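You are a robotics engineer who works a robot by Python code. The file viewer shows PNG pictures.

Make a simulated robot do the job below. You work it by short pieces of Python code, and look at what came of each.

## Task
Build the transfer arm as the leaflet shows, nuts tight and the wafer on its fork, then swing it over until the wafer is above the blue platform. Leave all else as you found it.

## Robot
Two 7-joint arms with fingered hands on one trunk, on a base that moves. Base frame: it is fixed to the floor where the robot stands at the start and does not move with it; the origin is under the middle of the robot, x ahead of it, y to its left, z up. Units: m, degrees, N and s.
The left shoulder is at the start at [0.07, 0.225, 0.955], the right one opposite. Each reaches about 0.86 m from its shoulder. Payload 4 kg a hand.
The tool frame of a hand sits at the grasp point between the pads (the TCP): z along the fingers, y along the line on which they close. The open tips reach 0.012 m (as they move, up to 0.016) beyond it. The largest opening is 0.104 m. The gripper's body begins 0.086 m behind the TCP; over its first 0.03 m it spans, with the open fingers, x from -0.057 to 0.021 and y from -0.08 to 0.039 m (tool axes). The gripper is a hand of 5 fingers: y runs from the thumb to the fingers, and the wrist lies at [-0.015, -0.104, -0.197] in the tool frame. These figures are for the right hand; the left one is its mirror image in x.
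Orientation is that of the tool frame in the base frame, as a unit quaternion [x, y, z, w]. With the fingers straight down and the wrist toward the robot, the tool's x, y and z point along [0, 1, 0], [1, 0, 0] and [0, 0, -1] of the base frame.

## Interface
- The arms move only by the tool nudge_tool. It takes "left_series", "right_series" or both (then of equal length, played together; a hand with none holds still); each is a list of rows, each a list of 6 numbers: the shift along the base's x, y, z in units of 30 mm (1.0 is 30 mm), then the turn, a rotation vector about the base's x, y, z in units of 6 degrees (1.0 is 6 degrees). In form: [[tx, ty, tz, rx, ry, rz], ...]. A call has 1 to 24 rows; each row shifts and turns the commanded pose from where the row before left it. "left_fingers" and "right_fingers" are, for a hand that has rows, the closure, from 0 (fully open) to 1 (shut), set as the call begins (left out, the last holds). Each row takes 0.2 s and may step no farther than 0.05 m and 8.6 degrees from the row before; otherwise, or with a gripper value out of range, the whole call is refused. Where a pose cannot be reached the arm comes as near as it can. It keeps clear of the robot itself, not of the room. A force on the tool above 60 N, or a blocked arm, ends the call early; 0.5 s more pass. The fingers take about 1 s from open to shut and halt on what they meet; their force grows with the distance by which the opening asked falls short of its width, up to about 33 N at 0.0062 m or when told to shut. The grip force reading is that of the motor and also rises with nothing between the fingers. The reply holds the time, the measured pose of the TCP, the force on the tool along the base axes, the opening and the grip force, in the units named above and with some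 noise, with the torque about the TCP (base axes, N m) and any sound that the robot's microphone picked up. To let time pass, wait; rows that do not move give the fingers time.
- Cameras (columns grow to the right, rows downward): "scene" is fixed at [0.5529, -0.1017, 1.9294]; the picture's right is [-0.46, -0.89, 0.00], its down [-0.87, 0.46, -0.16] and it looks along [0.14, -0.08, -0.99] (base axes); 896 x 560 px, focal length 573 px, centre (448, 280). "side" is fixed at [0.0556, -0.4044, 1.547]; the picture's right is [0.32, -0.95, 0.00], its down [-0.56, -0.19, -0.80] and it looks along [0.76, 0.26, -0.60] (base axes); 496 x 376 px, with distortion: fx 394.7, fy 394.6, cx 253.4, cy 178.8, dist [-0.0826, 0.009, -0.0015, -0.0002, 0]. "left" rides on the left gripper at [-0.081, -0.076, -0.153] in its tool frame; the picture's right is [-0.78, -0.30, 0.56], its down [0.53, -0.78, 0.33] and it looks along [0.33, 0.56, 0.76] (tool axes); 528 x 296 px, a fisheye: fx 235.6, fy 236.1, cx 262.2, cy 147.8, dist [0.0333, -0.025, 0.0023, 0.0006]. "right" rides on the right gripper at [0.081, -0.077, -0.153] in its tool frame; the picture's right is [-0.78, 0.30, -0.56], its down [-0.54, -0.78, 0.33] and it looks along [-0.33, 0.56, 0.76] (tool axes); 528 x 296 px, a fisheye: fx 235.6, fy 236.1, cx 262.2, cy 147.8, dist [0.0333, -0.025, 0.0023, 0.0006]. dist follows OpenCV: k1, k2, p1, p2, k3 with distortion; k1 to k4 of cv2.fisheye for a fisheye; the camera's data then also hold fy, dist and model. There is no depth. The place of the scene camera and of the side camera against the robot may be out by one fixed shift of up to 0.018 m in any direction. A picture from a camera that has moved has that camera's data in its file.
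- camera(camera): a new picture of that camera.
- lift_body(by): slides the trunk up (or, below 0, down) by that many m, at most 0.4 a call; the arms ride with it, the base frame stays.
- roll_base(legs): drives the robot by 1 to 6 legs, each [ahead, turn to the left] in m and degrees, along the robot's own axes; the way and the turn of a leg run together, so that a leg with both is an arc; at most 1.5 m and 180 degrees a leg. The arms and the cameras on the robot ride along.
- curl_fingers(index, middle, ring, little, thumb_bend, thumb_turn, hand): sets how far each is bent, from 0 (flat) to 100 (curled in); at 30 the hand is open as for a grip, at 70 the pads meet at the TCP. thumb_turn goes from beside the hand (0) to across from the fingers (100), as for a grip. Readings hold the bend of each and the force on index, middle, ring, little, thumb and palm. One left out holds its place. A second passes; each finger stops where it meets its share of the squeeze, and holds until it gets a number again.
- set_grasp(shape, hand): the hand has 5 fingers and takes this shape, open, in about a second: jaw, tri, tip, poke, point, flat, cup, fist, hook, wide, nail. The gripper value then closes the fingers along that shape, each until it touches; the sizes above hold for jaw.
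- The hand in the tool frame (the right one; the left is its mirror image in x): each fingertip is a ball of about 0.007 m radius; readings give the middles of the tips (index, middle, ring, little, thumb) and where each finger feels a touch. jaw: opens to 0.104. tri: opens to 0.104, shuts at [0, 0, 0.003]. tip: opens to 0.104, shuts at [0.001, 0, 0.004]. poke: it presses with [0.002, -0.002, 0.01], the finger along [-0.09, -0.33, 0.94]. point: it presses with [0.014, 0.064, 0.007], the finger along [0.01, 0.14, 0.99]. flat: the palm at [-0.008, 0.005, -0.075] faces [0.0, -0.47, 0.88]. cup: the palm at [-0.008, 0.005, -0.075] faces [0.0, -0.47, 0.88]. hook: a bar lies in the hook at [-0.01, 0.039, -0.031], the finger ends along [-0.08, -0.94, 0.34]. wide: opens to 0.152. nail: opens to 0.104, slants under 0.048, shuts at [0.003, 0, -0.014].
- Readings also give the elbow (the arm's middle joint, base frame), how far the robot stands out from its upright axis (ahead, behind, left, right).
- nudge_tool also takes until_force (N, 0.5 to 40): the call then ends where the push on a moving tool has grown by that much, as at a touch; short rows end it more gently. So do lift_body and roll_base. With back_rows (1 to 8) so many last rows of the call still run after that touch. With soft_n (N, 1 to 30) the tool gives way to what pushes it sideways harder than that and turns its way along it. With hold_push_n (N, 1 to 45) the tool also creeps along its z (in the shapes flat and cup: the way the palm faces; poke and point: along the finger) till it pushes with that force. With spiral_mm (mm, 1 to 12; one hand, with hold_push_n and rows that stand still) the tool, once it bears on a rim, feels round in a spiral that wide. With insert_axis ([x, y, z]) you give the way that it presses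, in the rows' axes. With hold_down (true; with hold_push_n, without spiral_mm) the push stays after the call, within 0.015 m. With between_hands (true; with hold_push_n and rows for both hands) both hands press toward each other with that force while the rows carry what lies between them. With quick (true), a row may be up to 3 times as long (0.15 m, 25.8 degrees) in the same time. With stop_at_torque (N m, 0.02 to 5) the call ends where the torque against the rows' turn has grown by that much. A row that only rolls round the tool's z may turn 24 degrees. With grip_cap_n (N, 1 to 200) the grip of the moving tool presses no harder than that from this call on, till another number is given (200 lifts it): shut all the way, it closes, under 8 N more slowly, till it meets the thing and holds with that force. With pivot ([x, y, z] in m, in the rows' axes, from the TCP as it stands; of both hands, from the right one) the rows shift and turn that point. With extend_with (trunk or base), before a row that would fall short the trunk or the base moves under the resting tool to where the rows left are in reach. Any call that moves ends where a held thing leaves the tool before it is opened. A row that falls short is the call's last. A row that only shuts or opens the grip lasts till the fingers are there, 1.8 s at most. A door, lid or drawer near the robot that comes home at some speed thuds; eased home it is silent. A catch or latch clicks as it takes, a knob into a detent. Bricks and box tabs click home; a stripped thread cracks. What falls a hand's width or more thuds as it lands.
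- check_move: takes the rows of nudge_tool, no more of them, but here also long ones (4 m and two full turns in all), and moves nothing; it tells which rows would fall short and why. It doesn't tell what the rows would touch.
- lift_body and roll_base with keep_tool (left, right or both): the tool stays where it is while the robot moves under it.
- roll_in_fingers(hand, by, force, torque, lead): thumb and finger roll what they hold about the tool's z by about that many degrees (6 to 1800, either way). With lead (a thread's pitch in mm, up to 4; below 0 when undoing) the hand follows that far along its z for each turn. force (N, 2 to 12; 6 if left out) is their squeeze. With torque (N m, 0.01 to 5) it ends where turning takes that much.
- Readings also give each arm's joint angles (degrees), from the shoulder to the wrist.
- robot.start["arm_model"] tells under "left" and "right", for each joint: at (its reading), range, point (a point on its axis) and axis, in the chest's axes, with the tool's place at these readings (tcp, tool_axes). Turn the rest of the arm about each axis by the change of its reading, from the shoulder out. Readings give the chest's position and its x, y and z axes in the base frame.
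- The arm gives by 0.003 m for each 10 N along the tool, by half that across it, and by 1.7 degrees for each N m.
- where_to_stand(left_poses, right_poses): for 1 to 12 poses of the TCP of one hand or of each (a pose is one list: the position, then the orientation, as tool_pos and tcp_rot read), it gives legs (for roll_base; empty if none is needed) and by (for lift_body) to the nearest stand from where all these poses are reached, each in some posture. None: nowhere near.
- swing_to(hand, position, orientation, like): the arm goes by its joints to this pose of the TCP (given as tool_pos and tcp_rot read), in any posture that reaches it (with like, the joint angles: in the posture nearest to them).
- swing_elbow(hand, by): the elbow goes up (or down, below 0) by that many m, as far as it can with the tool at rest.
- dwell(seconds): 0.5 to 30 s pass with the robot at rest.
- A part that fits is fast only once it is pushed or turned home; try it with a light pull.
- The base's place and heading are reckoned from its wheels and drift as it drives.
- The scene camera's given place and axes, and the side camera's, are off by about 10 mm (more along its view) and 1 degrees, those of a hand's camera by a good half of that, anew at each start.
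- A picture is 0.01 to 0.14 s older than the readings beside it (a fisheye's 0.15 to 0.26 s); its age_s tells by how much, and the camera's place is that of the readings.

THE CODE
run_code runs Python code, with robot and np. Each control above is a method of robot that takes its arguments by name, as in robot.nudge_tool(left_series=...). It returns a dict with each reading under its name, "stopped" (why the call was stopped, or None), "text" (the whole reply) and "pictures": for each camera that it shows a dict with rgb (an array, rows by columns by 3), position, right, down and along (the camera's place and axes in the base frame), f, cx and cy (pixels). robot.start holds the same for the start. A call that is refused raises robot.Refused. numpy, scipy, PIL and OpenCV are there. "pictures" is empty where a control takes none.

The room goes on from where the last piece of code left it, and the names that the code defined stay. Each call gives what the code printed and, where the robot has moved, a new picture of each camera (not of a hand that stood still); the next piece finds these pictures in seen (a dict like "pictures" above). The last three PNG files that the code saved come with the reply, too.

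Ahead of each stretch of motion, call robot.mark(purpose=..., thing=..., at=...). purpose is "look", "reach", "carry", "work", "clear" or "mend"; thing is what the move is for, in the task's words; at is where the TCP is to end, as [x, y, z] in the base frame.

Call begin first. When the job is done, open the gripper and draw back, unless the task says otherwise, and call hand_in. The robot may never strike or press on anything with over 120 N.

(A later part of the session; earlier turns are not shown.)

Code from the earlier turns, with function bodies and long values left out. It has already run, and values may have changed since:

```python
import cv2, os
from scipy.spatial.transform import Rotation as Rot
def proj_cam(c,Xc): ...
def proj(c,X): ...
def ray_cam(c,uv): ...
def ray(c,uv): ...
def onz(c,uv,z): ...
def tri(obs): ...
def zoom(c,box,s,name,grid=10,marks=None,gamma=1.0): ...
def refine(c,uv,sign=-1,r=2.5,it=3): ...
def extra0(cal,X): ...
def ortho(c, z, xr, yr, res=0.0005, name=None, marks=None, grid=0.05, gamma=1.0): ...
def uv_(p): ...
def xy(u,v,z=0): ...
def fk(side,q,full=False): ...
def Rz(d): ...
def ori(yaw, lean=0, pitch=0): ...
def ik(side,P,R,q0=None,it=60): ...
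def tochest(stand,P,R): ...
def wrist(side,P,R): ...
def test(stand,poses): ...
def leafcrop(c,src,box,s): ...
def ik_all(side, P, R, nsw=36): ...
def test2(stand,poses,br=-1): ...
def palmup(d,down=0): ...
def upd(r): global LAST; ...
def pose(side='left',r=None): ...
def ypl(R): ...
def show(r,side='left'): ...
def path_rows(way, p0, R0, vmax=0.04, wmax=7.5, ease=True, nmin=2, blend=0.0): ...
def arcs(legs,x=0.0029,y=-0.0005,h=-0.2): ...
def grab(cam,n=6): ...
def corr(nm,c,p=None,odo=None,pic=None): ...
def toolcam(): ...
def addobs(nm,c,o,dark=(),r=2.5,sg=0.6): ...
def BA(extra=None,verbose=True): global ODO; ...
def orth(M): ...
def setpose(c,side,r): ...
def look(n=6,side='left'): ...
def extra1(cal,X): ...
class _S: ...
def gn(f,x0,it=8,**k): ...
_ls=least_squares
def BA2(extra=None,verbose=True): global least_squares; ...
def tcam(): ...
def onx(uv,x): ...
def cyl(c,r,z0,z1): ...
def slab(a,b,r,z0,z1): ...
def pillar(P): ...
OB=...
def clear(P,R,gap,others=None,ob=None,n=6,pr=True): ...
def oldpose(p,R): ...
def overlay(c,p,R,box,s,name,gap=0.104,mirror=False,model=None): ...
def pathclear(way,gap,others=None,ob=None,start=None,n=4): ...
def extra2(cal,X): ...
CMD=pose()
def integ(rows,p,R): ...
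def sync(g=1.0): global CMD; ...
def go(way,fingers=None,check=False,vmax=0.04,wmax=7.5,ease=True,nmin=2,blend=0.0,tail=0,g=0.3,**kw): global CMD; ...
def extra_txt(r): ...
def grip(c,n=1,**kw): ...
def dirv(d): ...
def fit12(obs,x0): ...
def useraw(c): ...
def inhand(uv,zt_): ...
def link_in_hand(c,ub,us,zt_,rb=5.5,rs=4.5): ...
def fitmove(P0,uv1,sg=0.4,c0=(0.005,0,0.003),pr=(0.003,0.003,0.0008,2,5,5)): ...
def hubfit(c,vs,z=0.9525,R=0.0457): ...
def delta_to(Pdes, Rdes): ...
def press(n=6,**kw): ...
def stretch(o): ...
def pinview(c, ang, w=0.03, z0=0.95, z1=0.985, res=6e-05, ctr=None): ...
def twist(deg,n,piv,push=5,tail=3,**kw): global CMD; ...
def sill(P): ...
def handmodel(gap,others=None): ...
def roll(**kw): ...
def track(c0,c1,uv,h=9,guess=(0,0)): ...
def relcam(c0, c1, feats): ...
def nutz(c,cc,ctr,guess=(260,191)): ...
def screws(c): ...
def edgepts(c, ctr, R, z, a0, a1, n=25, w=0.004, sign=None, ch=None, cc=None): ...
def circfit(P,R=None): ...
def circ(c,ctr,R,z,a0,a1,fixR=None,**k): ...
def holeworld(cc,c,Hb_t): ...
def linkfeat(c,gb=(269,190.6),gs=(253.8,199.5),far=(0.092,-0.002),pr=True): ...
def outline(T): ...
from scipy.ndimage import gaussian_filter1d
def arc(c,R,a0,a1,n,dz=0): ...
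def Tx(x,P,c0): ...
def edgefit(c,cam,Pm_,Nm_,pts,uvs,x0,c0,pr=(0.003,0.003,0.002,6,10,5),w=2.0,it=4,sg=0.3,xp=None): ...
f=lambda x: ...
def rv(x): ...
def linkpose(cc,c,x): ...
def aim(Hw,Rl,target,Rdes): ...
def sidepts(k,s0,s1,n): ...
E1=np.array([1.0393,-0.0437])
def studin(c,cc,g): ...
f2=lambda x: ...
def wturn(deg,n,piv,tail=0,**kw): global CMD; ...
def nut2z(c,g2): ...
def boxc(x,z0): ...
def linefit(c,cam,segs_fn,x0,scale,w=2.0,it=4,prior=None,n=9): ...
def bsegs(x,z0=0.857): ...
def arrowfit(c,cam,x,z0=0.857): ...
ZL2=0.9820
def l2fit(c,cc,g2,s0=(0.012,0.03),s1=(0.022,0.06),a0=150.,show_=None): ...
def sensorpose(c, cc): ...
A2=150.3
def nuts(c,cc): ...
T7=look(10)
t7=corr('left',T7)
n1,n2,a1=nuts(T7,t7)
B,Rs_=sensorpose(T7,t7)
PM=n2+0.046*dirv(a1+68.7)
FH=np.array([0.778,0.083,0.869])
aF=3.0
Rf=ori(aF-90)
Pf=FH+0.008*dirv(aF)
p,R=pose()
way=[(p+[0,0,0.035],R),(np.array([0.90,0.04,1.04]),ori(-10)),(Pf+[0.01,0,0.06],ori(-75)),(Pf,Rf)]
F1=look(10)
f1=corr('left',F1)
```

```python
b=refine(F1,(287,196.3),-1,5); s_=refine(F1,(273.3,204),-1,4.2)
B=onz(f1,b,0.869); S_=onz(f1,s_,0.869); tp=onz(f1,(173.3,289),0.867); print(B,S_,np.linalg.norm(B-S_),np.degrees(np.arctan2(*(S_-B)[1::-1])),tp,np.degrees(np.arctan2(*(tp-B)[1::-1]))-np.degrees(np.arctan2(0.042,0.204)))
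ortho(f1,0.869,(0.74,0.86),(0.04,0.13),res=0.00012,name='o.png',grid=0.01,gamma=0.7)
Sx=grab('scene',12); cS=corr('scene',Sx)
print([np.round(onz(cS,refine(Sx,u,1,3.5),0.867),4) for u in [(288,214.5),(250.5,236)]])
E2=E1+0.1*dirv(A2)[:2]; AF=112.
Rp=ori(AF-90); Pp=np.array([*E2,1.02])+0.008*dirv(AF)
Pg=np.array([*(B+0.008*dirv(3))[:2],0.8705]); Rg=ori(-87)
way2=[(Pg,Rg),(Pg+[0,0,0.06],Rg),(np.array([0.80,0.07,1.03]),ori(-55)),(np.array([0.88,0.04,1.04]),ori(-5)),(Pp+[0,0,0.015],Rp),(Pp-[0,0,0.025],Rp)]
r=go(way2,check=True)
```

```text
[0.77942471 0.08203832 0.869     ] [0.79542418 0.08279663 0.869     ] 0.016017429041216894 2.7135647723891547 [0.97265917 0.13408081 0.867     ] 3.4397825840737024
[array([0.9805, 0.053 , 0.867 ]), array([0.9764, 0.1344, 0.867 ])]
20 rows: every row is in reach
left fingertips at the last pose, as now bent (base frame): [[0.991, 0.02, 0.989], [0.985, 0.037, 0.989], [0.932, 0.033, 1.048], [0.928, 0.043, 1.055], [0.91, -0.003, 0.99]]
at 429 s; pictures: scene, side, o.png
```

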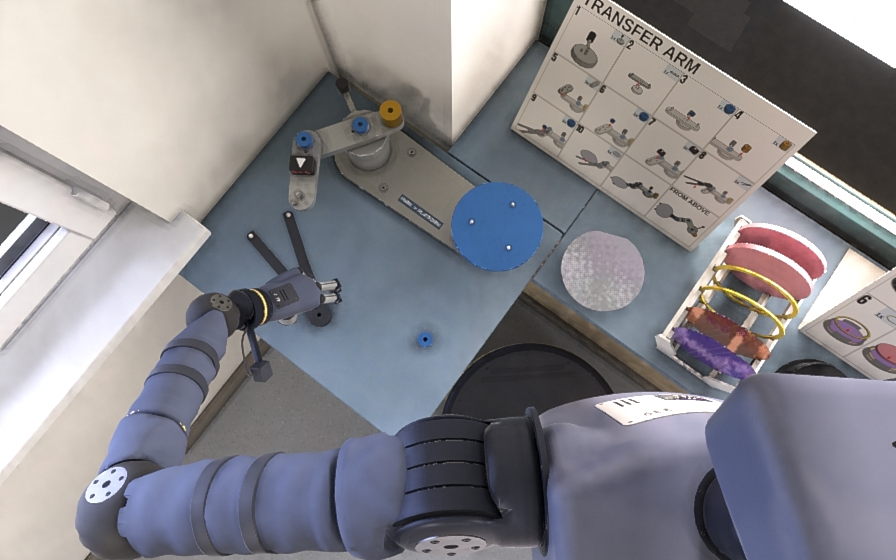

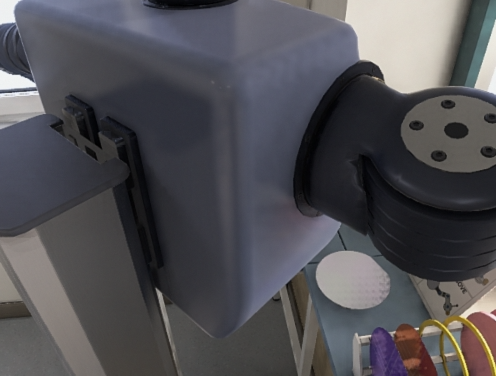

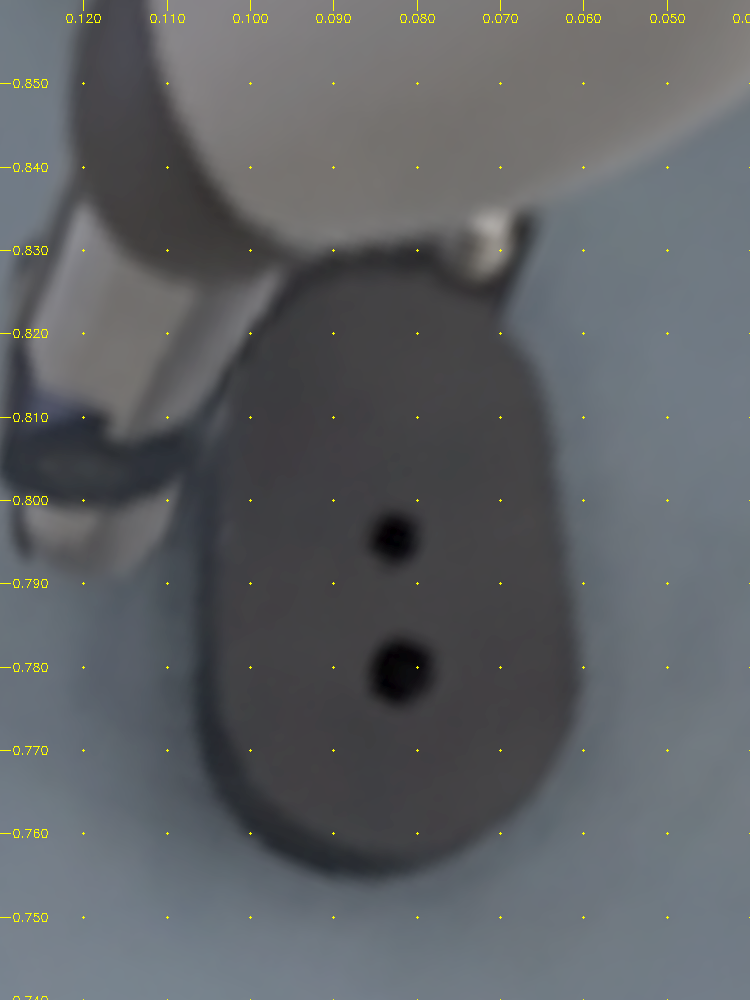

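```python
aF=3.2; Rg=ori(aF-90); Pg=np.array([*(B+0.010*dirv(aF))[:2],0.8685])+Rg[:,1]*0.0012
t=delta_to(Pg,Rg)
r=go([(t[0]+[0,0,0.016],t[1])],fingers=0.4,vmax=0.01,ease=False)
r=go([t],vmax=0.003,until_force=2.5,ease=False,tail=1)
print(r.get('left_touch'))
F2=look(10); f2=corr('left',F2)
zoom(F2,(150,120,370,296),5,'a.png',grid=10,gamma=0.7)
Bh,Sh=link_in_hand(F2,proj(f2,B[None])[0],proj(f2,S_[None])[0],pose()[0][2]-0.869)
```

```text
t 430.3 stop: None | pos [0.7881 0.0806 0.8851] yaw/lean/pitch [-86.68  -0.11   0.  ] F [0.4, -1.2, -0.2] M [0.02, -0.02, 0.0] gap 0.0626 grip 0.0
   q [-23.7, 75.9, -18.1, 86.6, -51.6, 41.5, 79.5] elbow [0.5808, 0.2645, 1.2914] ff [0.0, 0.0, 0.0, 0.0, 0.0, 0.0] chest z 1.3797
   meas-cmd mm [-0.9 -1.7 -1.7] deg [ 0.   -0.11  0.03]
   > left joints allow a turn about the tool's z of: [220.0, -190.0]
t 432.0 stop: None | pos [0.7872 0.0825 0.871 ] yaw/lean/pitch [-8.668e+01 -2.300e-01  1.000e-02] F [0.0, 0.1, 0.6] M [-0.04, 0.02, 0.0] gap 0.0626 grip 0.0
   q [-21.1, 73.2, -19.8, 84.2, -53.6, 42.6, 78.9] elbow [0.578, 0.2614, 1.2777] ff [0.0, 0.0, 0.0, 0.1, 0.1, 0.1] chest z 1.3797
   meas-cmd mm [-1.8  0.2  0.2] deg [ 0.01 -0.23  0.03]
   > left joints allow a turn about the tool's z of: [220.0, -220.0]
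None
px [272.36 188.93] [257.37 197.98] hole [-0.01   -0.0007  0.002 ] spacing 0.016 angle from tool x -0.5
at 432 s; pictures: scene, left, side, a.png
```

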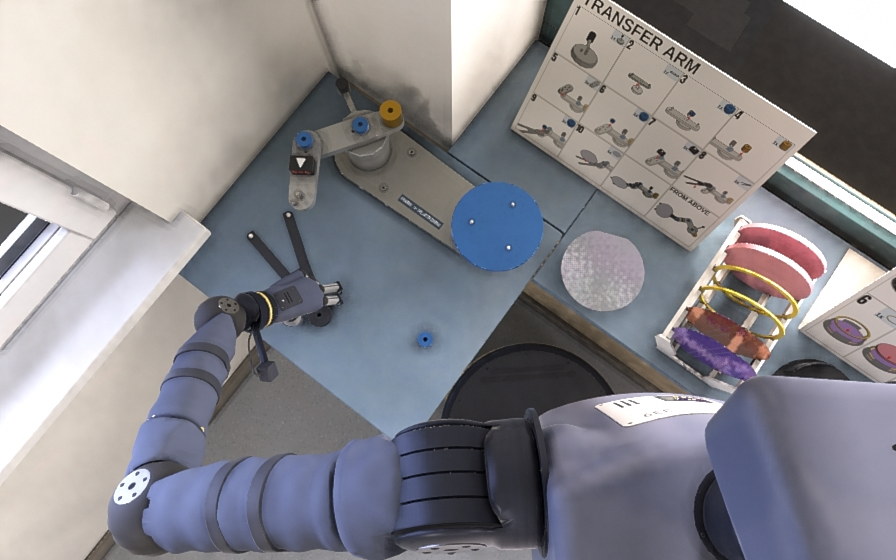

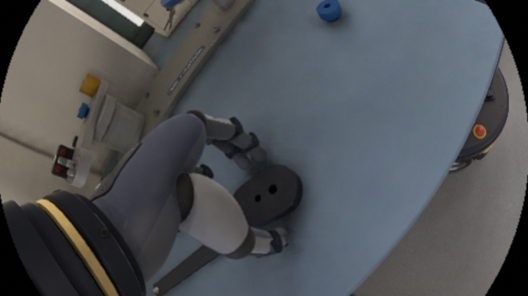

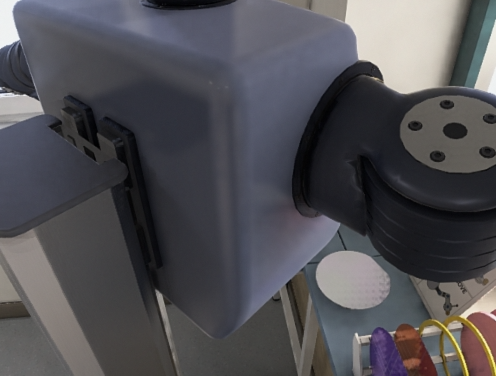

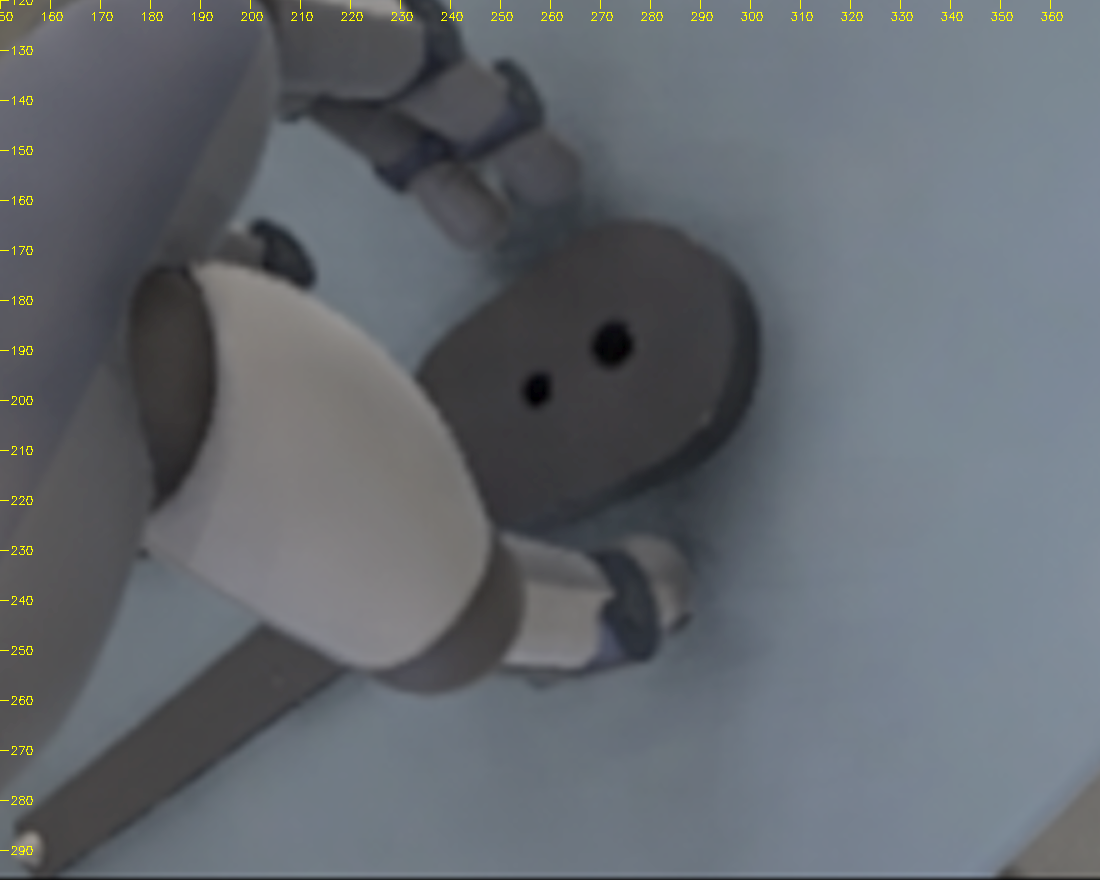

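```python
r=go([(CMD[0]-[0,0,0.005],CMD[1])],vmax=0.0012,until_force=2,ease=False)
print(r.get('left_touch'))
F3=look(10); f3=corr('left',F3)
Bh,Sh=link_in_hand(F3,proj(f3,B[None])[0],proj(f3,S_[None])[0],pose()[0][2]-0.869)
zoom(F3,(210,140,320,250),9,'a.png',grid=10,gamma=0.6)
```

```text
t 433.0 stop: stopped in row 3 (left hand): the force on the tool changed by as much as was asked; the commanded pose now lies on the row's line, as far along as the tool got | pos [0.79   0.0823 0.8692] yaw/lean/pitch [-86.68  -0.11   0.  ] F [-0.1, -0.7, 0.3] M [-0.01, 0.0, 0.01] gap 0.0627 grip 0.0
   q [-20.5, 72.8, -20.0, 83.7, -53.8, 42.9, 78.9] elbow [0.5799, 0.2607, 1.2758] ff [0.0, 0.7, 0.0, 0.0, 0.0, 0.1] chest z 1.3797
   meas-cmd mm [ 1.5 -0.1  3.3] deg [ 0.   -0.05  0.02]
   > left_touch: [-, [0.0133, 0.0387, 0.0118], -, -, -]
   > left joints allow a turn about the tool's z of: [220.0, -220.0]
[None, [0.0133, 0.0387, 0.0118], None, None, None]
px [272.67 188.  ] [257.46 197.17] hole [-0.0113 -0.001   0.0002] spacing 0.0161 angle from tool x -0.42
at 433 s; pictures: scene, side, a.png
```

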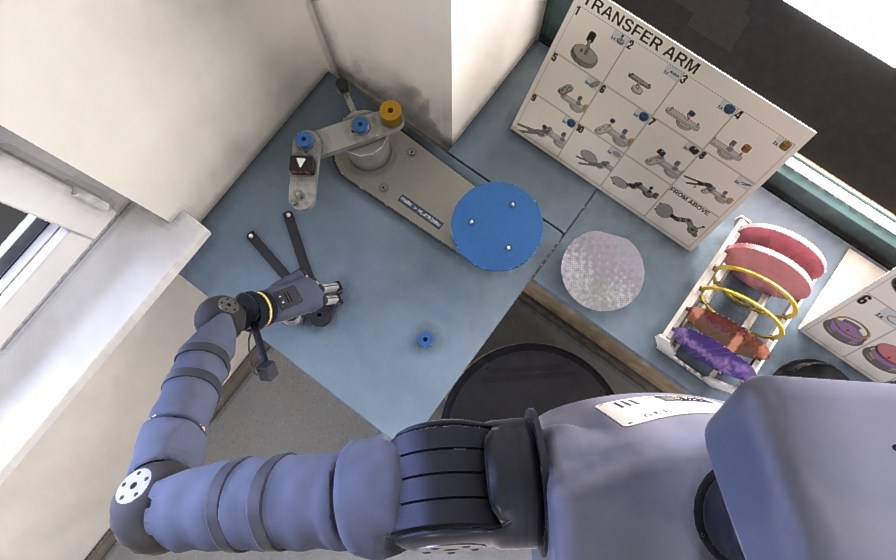

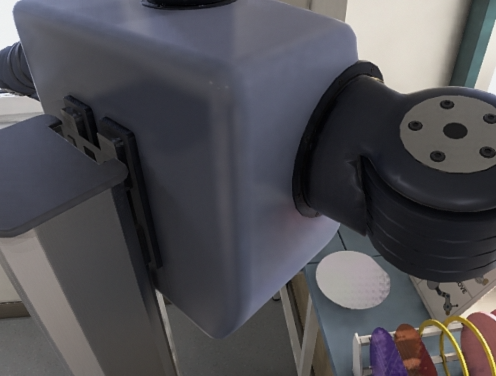

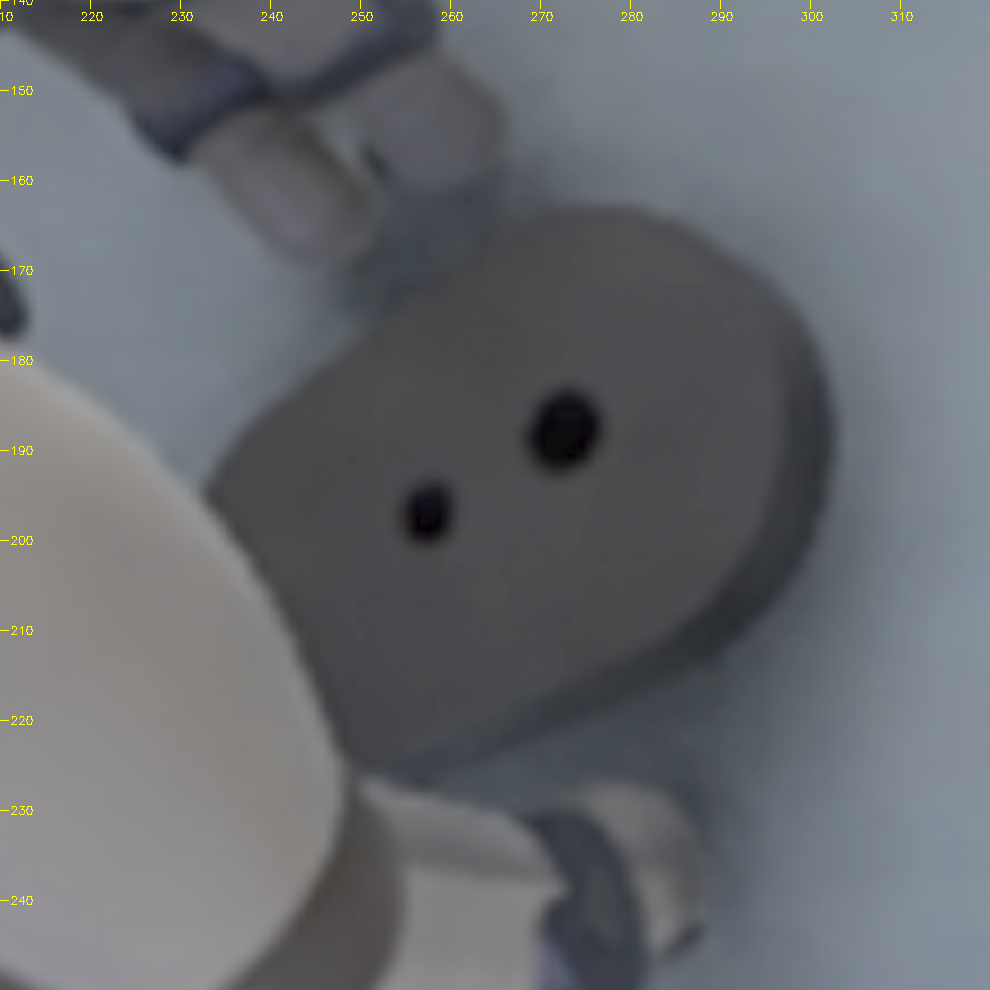

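```python
def arcfit(c,cam,arcs_fn,x0,scale,w=2.0,it=4,prior=None,pts_fn=None,uvs=None):
    x=np.array(x0,float); g=c['f32']
    for k in range(it):
        P,D=arcs_fn(x); u=proj(cam,P); t=proj(cam,P+0.0003*D)-u; t/=np.linalg.norm(t,axis=1)[:,None]; nn=np.c_[t[:,1],-t[:,0]]
        ss=np.arange(-w-2,w+2.01,0.1); Q=(u[:,None,:]+ss[None,:,None]*nn[:,None,:]).astype(np.float32)
        v=cv2.remap(g,Q[...,0],Q[...,1],cv2.INTER_CUBIC); d=np.linalg.norm(gaussian_filter1d(v,5,axis=1,order=1),axis=2); d[:,np.abs(ss)>w]=0
        E=u+ss[d.argmax(1)][:,None]*nn; wt=np.clip(d.max(1)/0.6,0.1,1)
        f=lambda x: np.r_[((proj(cam,arcs_fn(x)[0])-E)*nn).sum(1)*wt/0.25,(x-np.array(x0))/np.array(prior) if prior is not None else [],((proj(cam,pts_fn(x))-uvs)/0.15).ravel() if pts_fn else []]
        s=_ls(f,x,x_scale=scale,loss='soft_l1'); x=s.x
    sd=np.sqrt(np.diag(np.linalg.inv(s.jac.T@s.jac))); print('fit',np.round(x,4),'sd',np.round(sd,4),'rms',round(np.sqrt((f(x)**2).mean()),2)); return x,E
def cat(parts): return np.vstack([a for a,b in parts]),np.cross([0,0,1.],np.vstack([b for a,b in parts]))
ub=refine(F3,(272.7,188),-1,5.5); us=refine(F3,(257.5,197.2),-1,4.5)
def boss(x): return cat([arc([x[0],x[1],0.8575+x[3]],x[2],100,270,26),arc([x[0],x[1],0.8575],x[2],100,190,18)])
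xf,E=arcfit(F3,f3,boss,[*B[:2],0.022,0.010],1e-3,w=1.5,pts_fn=lambda x:np.array([[x[0],x[1],0.8575+x[3]]]),uvs=ub[None])
print(np.linalg.norm(onz(f3,ub,0.8575+xf[3])-onz(f3,us,0.8575+xf[3])))
zoom(F3,(210,140,320,250),9,'a.png',grid=10,gamma=0.6,marks=E)
```

```text
fit [0.7787 0.0825 0.0218 0.0111] sd [0.0001 0.0001 0.0001 0.0002] rms 1.58
0.016110492470419596
at 433 s; pictures: a.png
```

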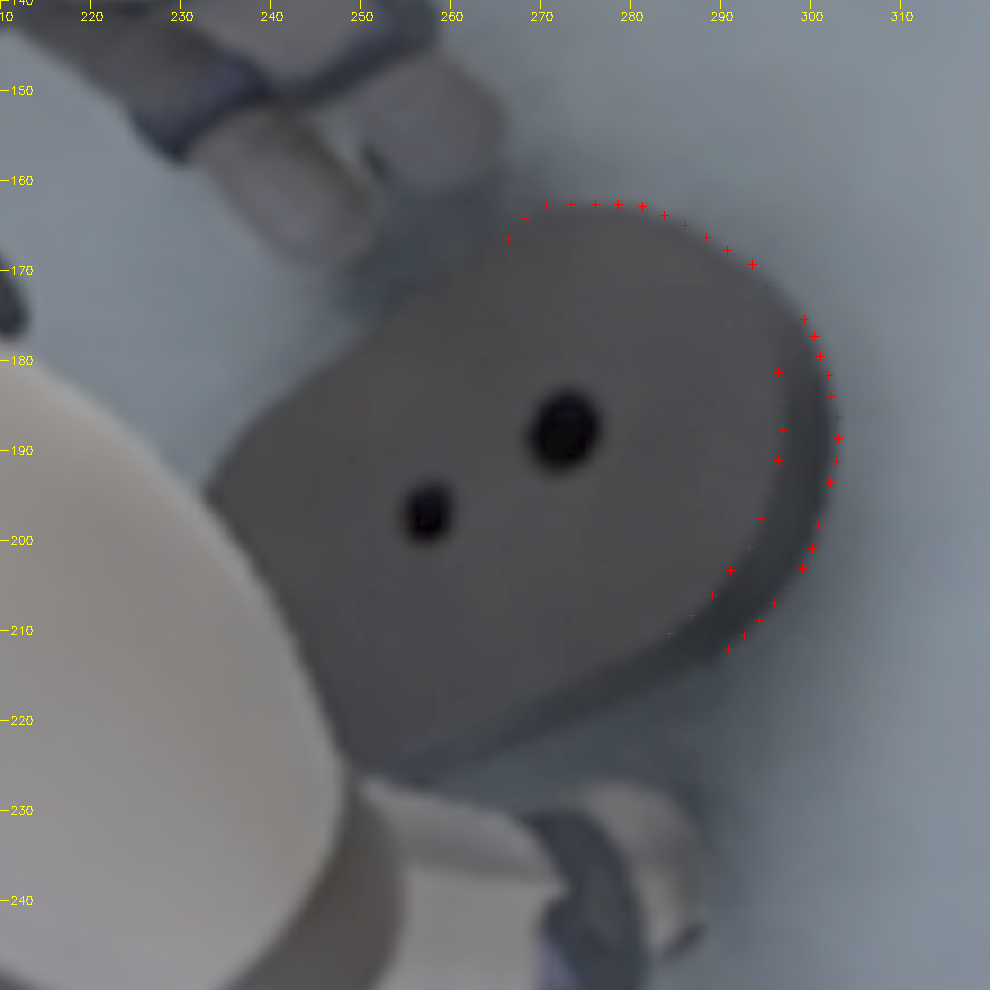

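```python
r=upd(robot.nudge_tool(left_series=[[0.]*6]*8,left_fingers=1.0,grip_cap_n=20,hold_push_n=3)); sync(1.0); show(r); extra_txt(r); print(r['left_fingertips'])
F4=look(10); f4=corr('left',F4)
Bh,Sh=link_in_hand(F4,ub,us,pose()[0][2]-0.868)
zoom(F4,(140,130,320,296),6,'a.png',grid=10,gamma=0.6)
```

```text
t 436.2 stop: None | pos [0.7889 0.0838 0.869 ] yaw/lean/pitch [-86.68  -0.11   0.  ] F [-0.3, 1.3, 2.7] M [-0.03, 0.06, -0.01] gap 0.0349 grip 19.9
   q [-20.5, 72.8, -20.0, 83.5, -53.7, 43.1, 78.7] elbow [0.5799, 0.2607, 1.2758] ff [11.6, 8.4, 0.0, 0.1, 19.6, 0.0] chest z 1.3797
   > left_mean force: [-0.21, 0.36, 2.64]
   > left_touch: [[-0.0088, 0.0207, 0.0048], [0.0078, 0.019, 0.0039], -, -, [-0.0006, -0.0232, 0.0031]]
   > left joints allow a turn about the tool's z of: [220.0, -220.0]
[[-0.0075, 0.0255, 0.0037], [0.0083, 0.0238, 0.0036], [0.0248, -0.0051, -0.0643], [0.037, -0.0048, -0.0698], [-0.0004, -0.028, 0.0022]]
px [272.16 189.11] [257.11 198.06] hole [-0.0102 -0.0012  0.001 ] spacing 0.016 angle from tool x -0.13
at 436 s; pictures: scene, left, side, a.png
```

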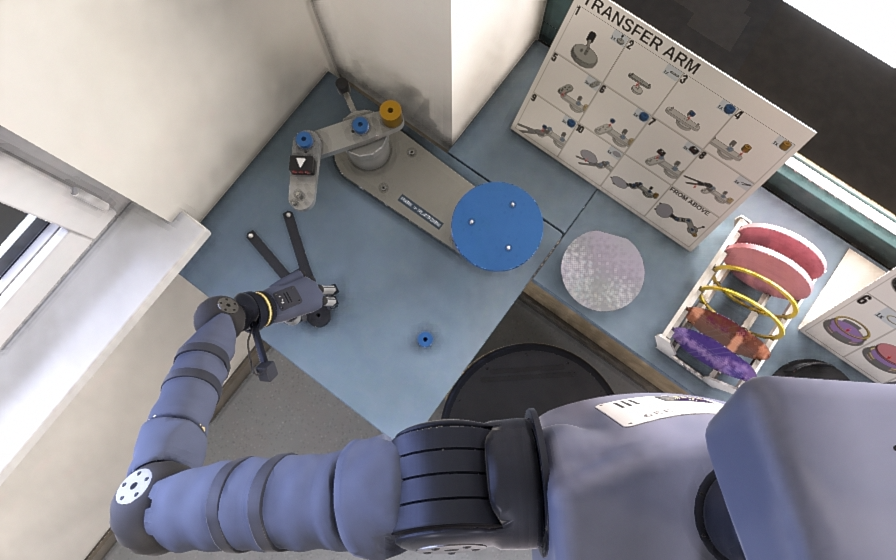

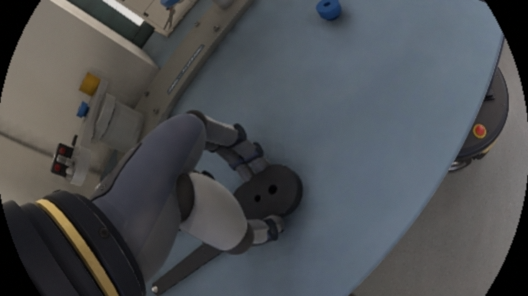

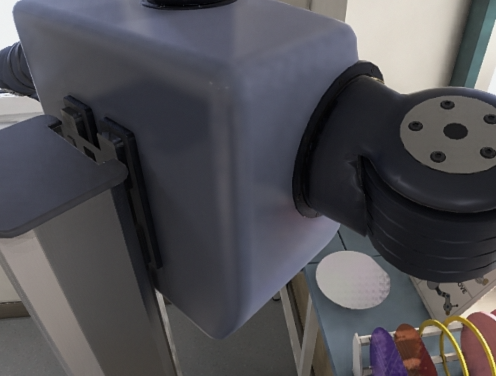

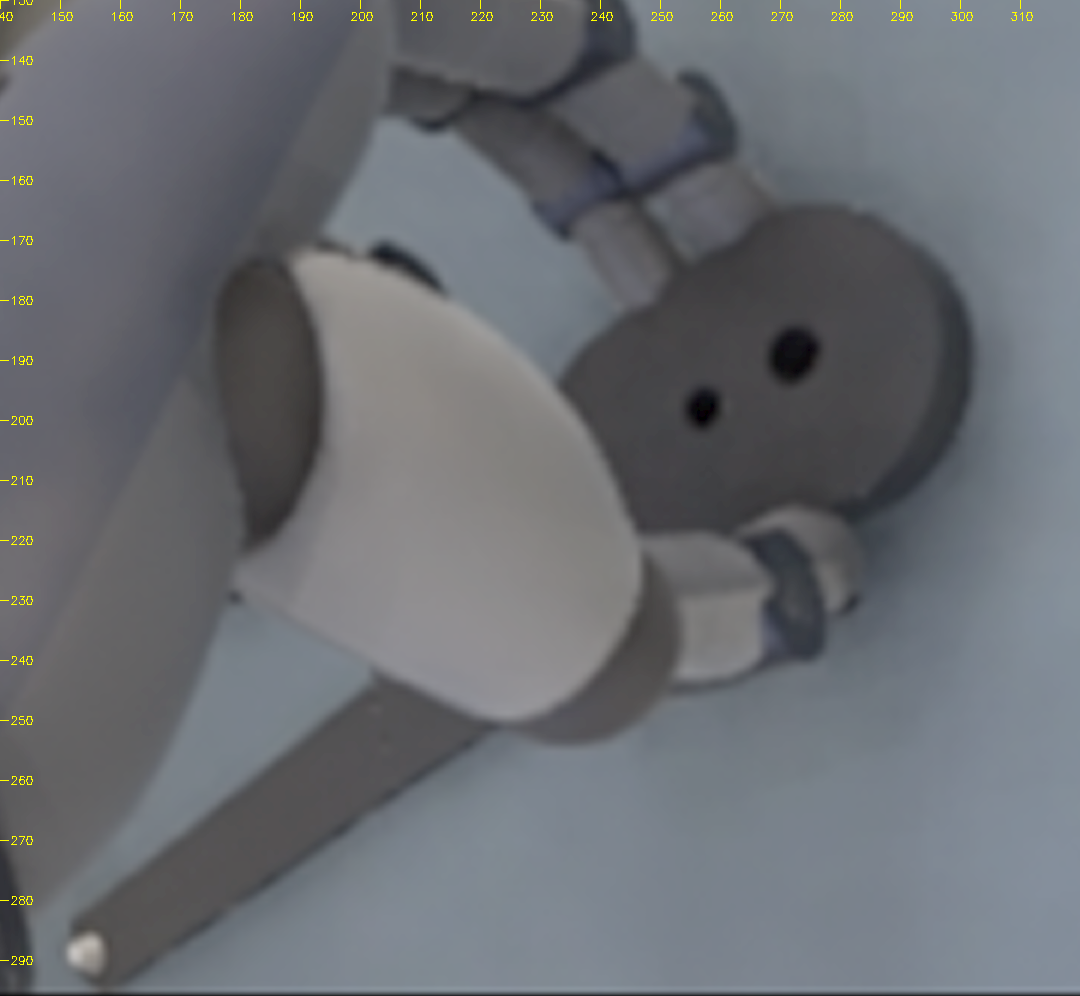

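```python
robot.mark(purpose='carry',thing='fork',at=[float(E2[0])-0.004,float(E2[1])+0.009,0.995])
r=go([(CMD[0]+[0,0,0.045],CMD[1])],vmax=0.012,tail=2); print(r['left_fingertips'])
F5=look(10); f5=corr('left',F5)
zoom(F5,(140,130,320,296),6,'a.png',grid=10,gamma=0.6)
```

```text
t 437.9 stop: None | pos [0.7885 0.0841 0.9124] yaw/lean/pitch [-86.68  -0.    -0.  ] F [0.1, 0.6, -1.8] M [-0.04, 0.07, -0.04] gap 0.0344 grip 19.6
   q [-32.4, 83.1, -13.1, 90.7, -42.8, 38.6, 76.6] elbow [0.5975, 0.2693, 1.3344] ff [9.9, 7.8, 0.1, 0.1, 17.8, 0.1] chest z 1.3797
   meas-cmd mm [-0.4  0.3 -1.6] deg [-0.    0.11  0.  ]
   > left_mean force: [-0.08, -0.04, -1.72]
   > left_touch: [[-0.0089, 0.0202, 0.004], [0.0076, 0.0188, 0.0042], -, -, [0.0, -0.0233, 0.0029]]
   > left joints allow a turn about the tool's z of: [220.0, -10.0]
[[-0.0075, 0.0255, 0.0037], [0.0083, 0.0238, 0.0036], [0.0248, -0.0051, -0.0643], [0.037, -0.0048, -0.0698], [-0.0002, -0.0275, 0.0036]]
at 438 s; pictures: scene, left, side, a.png
```

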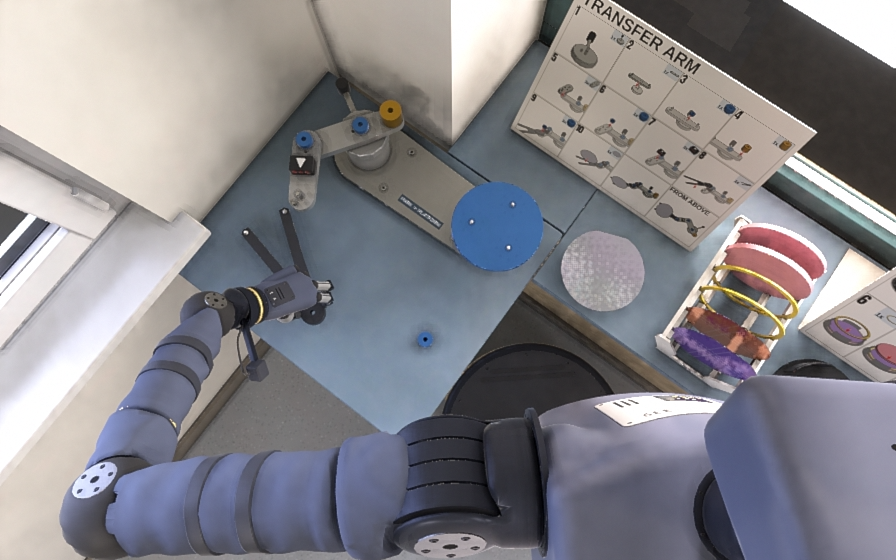

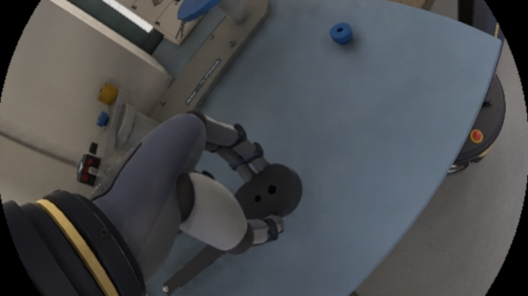

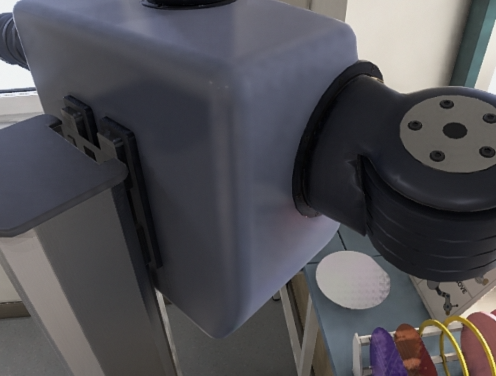

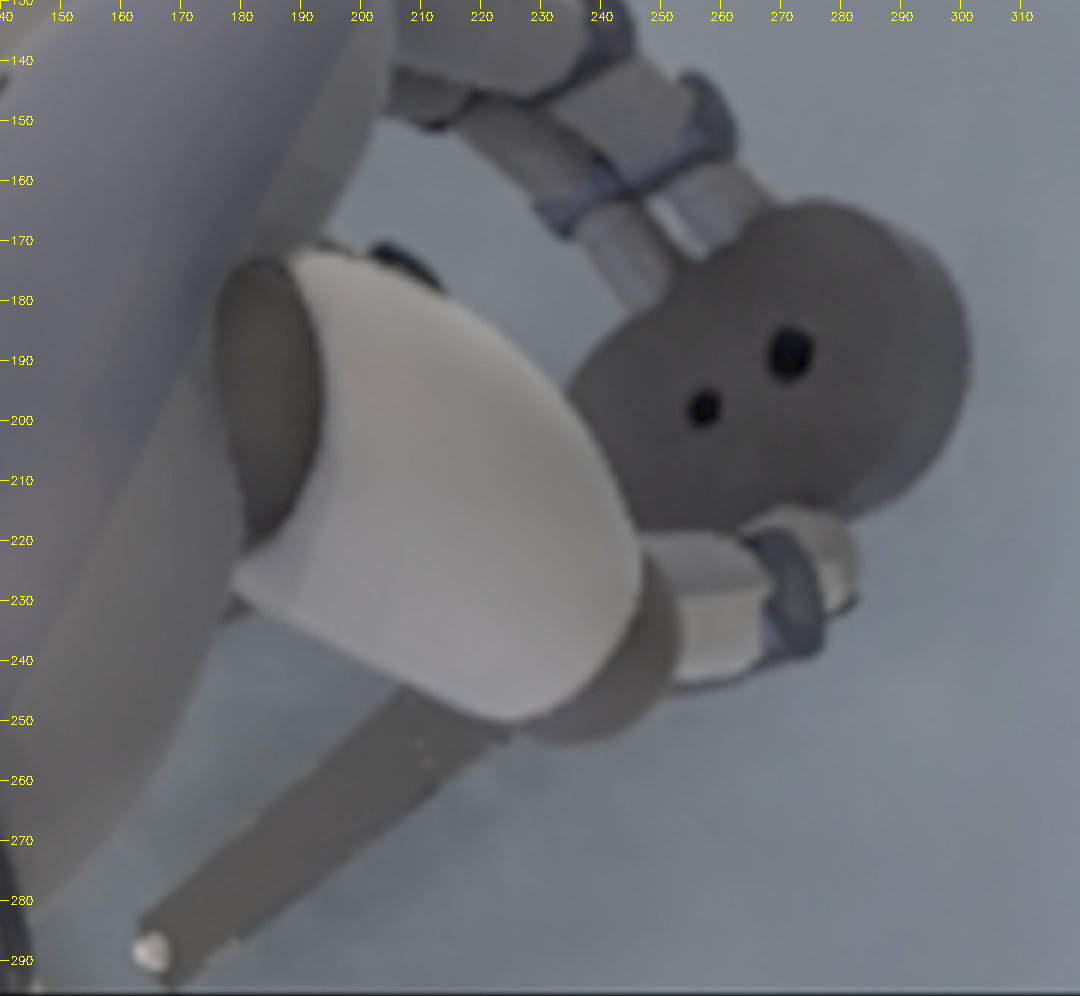

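```python
ZF=0.001; HF=0.0105
def forkfeat(c,g): return np.array([refine(c,g[0],-1,5.5),refine(c,g[1],-1,4.5),refine(c,g[2],1,4.0)])
UF4=forkfeat(F4,[(272.2,189.1),(257.1,198),(154.3,288.6)])
PF=np.array([inhand(UF4[0],ZF),inhand(UF4[1],ZF),inhand(UF4[2],ZF+0.002)]); print(PF, PF[2]-PF[0])
UF5=forkfeat(F5,[(271.7,189),(257.4,198.3),(165.3,288.5)])
TF,dRF=fitmove(PF,UF5,[0.15,0.15,0.4],c0=(0,0,0.004),pr=(0.001,0.001,0.0005,1.5,10,3))
F6=look(10); UF6=forkfeat(F6,UF5); print(UF6-UF5)
_,Rw4=holeworld(f4,F4,PF[0]); FRt=Rw4.T@ori(3.2-90)   # fork frame in the tool when it lay flat
print(np.degrees(Rot.from_matrix(FRt).as_rotvec()))
def forkpts(P,R,T):
    pts=[PF[0]+FRt@np.array(q) for q in [(0.213,0.048,HF),(0.213,-0.048,HF),(0.16,0.04,HF),(0.16,-0.04,HF),(0.11,0.032,HF),(0.11,-0.032,HF),(0.05,0.02,HF),(0.05,-0.02,HF),(-0.022,0,HF),(0,0.022,HF),(0,-0.022,HF)]]
    return np.array(P)+T(np.array(pts))@R.T
def forkclear(way,T,n=5):
    p,R=pose(); rows=path_rows(way,p,R,0.01,3,False); worst={}
    for r_ in rows:
        p=p+np.array(r_[:3])*0.03; R=Rot.from_rotvec(np.radians(np.array(r_[3:])*6)).as_matrix()@R
        for q in forkpts(p,R,T):
            for k,f in OB.items():
                d=f(q)
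                if k not in worst or d<worst[k][0]: worst[k]=(round(float(d),4),k,np.round(q,3).tolist())
    print(sorted(worst.values())[:n])
# far stud and dowel from the scene picture
ortho(cS,ZL2,(0.92,0.99),(-0.025,0.04),res=0.00008,name='o.png',grid=0.01)
print(cS['position'])
```

```text
[[-0.01017708 -0.00125783  0.001     ]
 [ 0.00576558 -0.00128725  0.001     ]
 [ 0.18556223 -0.04132769  0.003     ]] [ 0.1957393  -0.04006986  0.002     ]
move mm [-0.1 -0.   0. ] deg [-0.4  -4.65 -0.27] res [-0.4 -0.8  0.5  0.9 -0.2 -0.3]
[[ 0.00982535 -0.00845333]
 [ 0.00032737  0.00167209]
 [ 0.00301314  0.00020525]]
[ 0.00319824 -0.11449873  0.12222405]
[ 0.54940381 -0.07648879  1.92915241]
at 438 s; pictures: o.png
```

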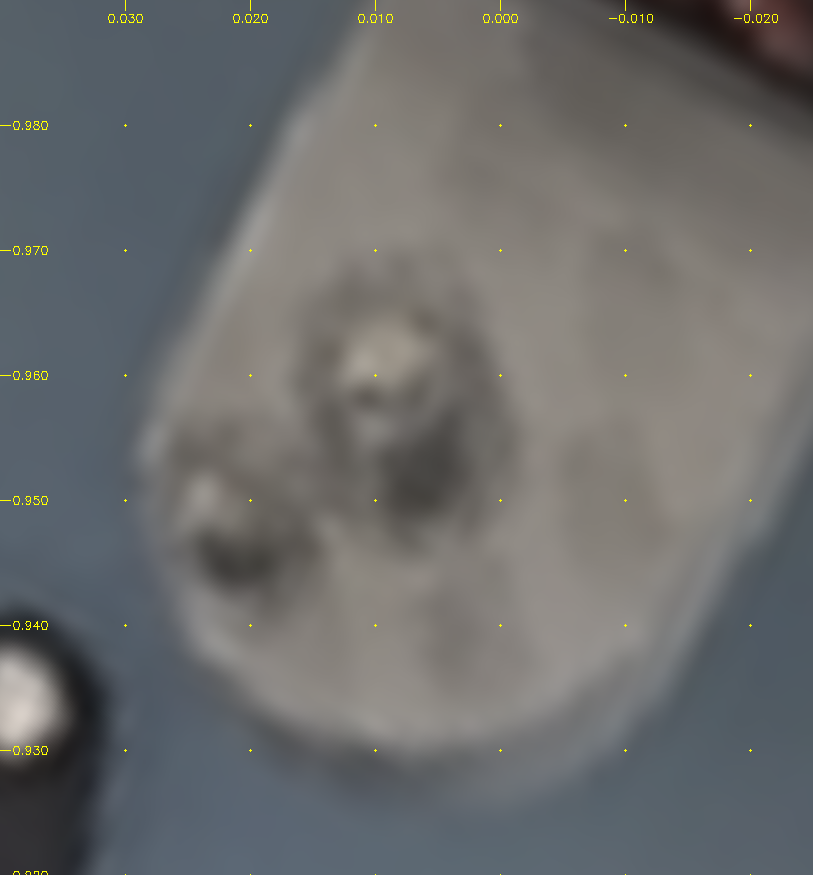

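```python
AF=112.; E2=np.array([0.9527,0.0063]); ZS2=1.002
def forkpose(cc,c,T,dR):
    Rlt=dR@FRt; Hb=T(PF[:1])[0]+Rlt@[0,0,HF]; Hw,Rw=holeworld(cc,c,Hb); print('hole bottom',np.round(Hw,4),'fork',ypl(Rw@Rlt)); return Hw,Rw@Rlt
Hw,Rl=forkpose(f5,F5,TF,dRF)
Ph,Rh=aim(Hw,Rl,np.array([*E2,ZS2+0.008])+0.032*dirv(AF),ori(AF-90)); print(Ph,ypl(Rh))
lv=lambda y: Rz(y-(AF-90))@Rh
way=[(np.array([0.785,0.075,0.975]),lv(-72)),(np.array([0.80,0.06,1.03]),lv(-45)),(np.array([0.87,0.045,1.04]),lv(-5)),(Ph+[-0.015,0,0.008],lv(18)),(Ph,Rh)]
forkclear(way,TF); pathclear(way,0.04,'tip'); r=go(way,check=True)
```

```text
hole bottom [0.7776 0.0847 0.9017] fork [-86.52   4.76   0.4 ]
[0.93847544 0.04549531 1.02265535] [21.87 -4.84 -0.41]
[(0.0092, 'L2stud', [0.949, 0.015, 1.011]), (0.0296, 'L2', [0.949, 0.015, 1.011]), (0.0312, 'sill', [0.974, 0.17, 0.933]), (0.0391, 'table', [0.984, 0.152, 0.896]), (0.044, 'sensor', [0.949, 0.015, 1.011])]
[(38.5, 'L2', 'thtip', [0.938, 0.045, 1.023]), (39.6, 'L2stud', 'thtip', [0.938, 0.045, 1.023]), (54.0, 'table', 'idxtip', [0.788, 0.083, 0.922]), (56.8, 'sensor', 'idxtip', [0.938, 0.045, 1.023])]
17 rows: every row is in reach
left fingertips at the last pose, as now bent (base frame): [[0.964, 0.047, 1.017], [0.957, 0.061, 1.018], [0.927, 0.061, 1.089], [0.923, 0.072, 1.095], [0.913, 0.035, 1.019]]
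at 438 s; pictures: scene, side
```

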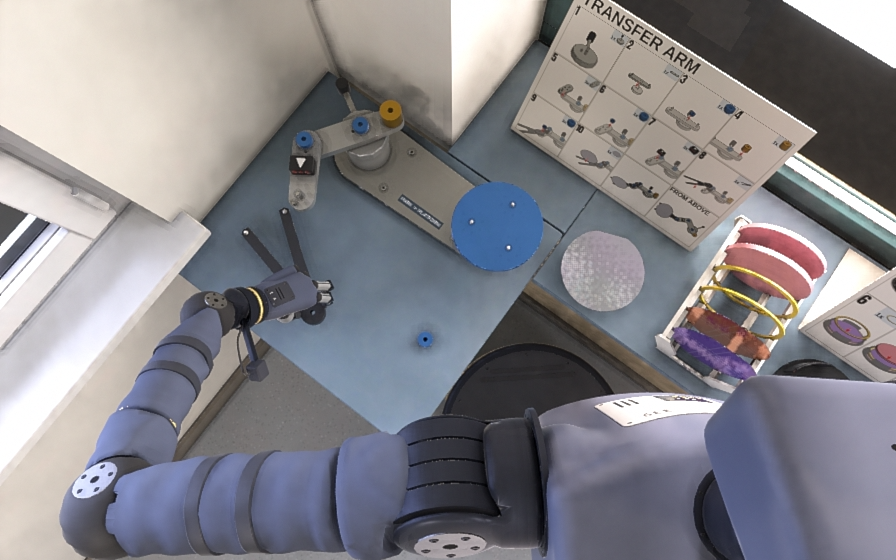

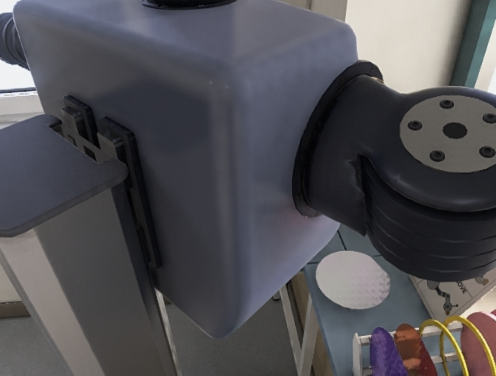

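```python
r=go(way,vmax=0.03,wmax=6.5,blend=0.8,tail=3)
F7=look(10); f7=corr('left',F7)
UF7=forkfeat(F7,UF5); TF,dRF=fitmove(PF,UF7,[0.15,0.15,0.4],c0=(0,0,0.004),pr=(0.001,0.001,0.0005,1.5,10,3))
Hw,Rl=forkpose(f7,F7,TF,dRF)
zoom(F7,(140,110,400,296),4.3,'a.png',grid=10,gamma=0.7,marks=np.vstack([UF7,proj(f7,np.array([[*E2,ZL2],[*E2,ZS2]]))]))
```

```text
t 442.6 stop: None | pos [0.9408 0.045  1.0205] yaw/lean/pitch [21.81 -4.96 -0.45] F [0.3, 0.2, -1.0] M [-0.07, -0.04, -0.01] gap 0.0344 grip 19.8
   q [43.0, 77.7, -66.4, 107.9, 34.8, -71.0, 87.5] elbow [0.659, 0.231, 1.3215] ff [9.6, 7.8, 0.0, 0.0, 17.4, 0.0] chest z 1.3805
   meas-cmd mm [ 2.3 -0.5 -2.2] deg [ 0.09  0.08 -0.06]
   > left_mean force: [0.16, -0.28, -1.43]
   > left_touch: [[-0.0084, 0.0212, 0.004], [0.0079, 0.0206, 0.0038], -, -, [-0.0013, -0.0222, 0.0036]]
   > left joints allow a turn about the tool's z of: [50.0, -110.0]
move mm [-0.2  0.5 -0. ] deg [-0.17 -7.55 -0.65] res [-0.2 -0.7  0.2  0.8 -0.1 -0.2]
hole bottom [0.944  0.0351 1.0095] fork [22.34  2.7  -0.26]
at 443 s; pictures: scene, left, side, a.png
```

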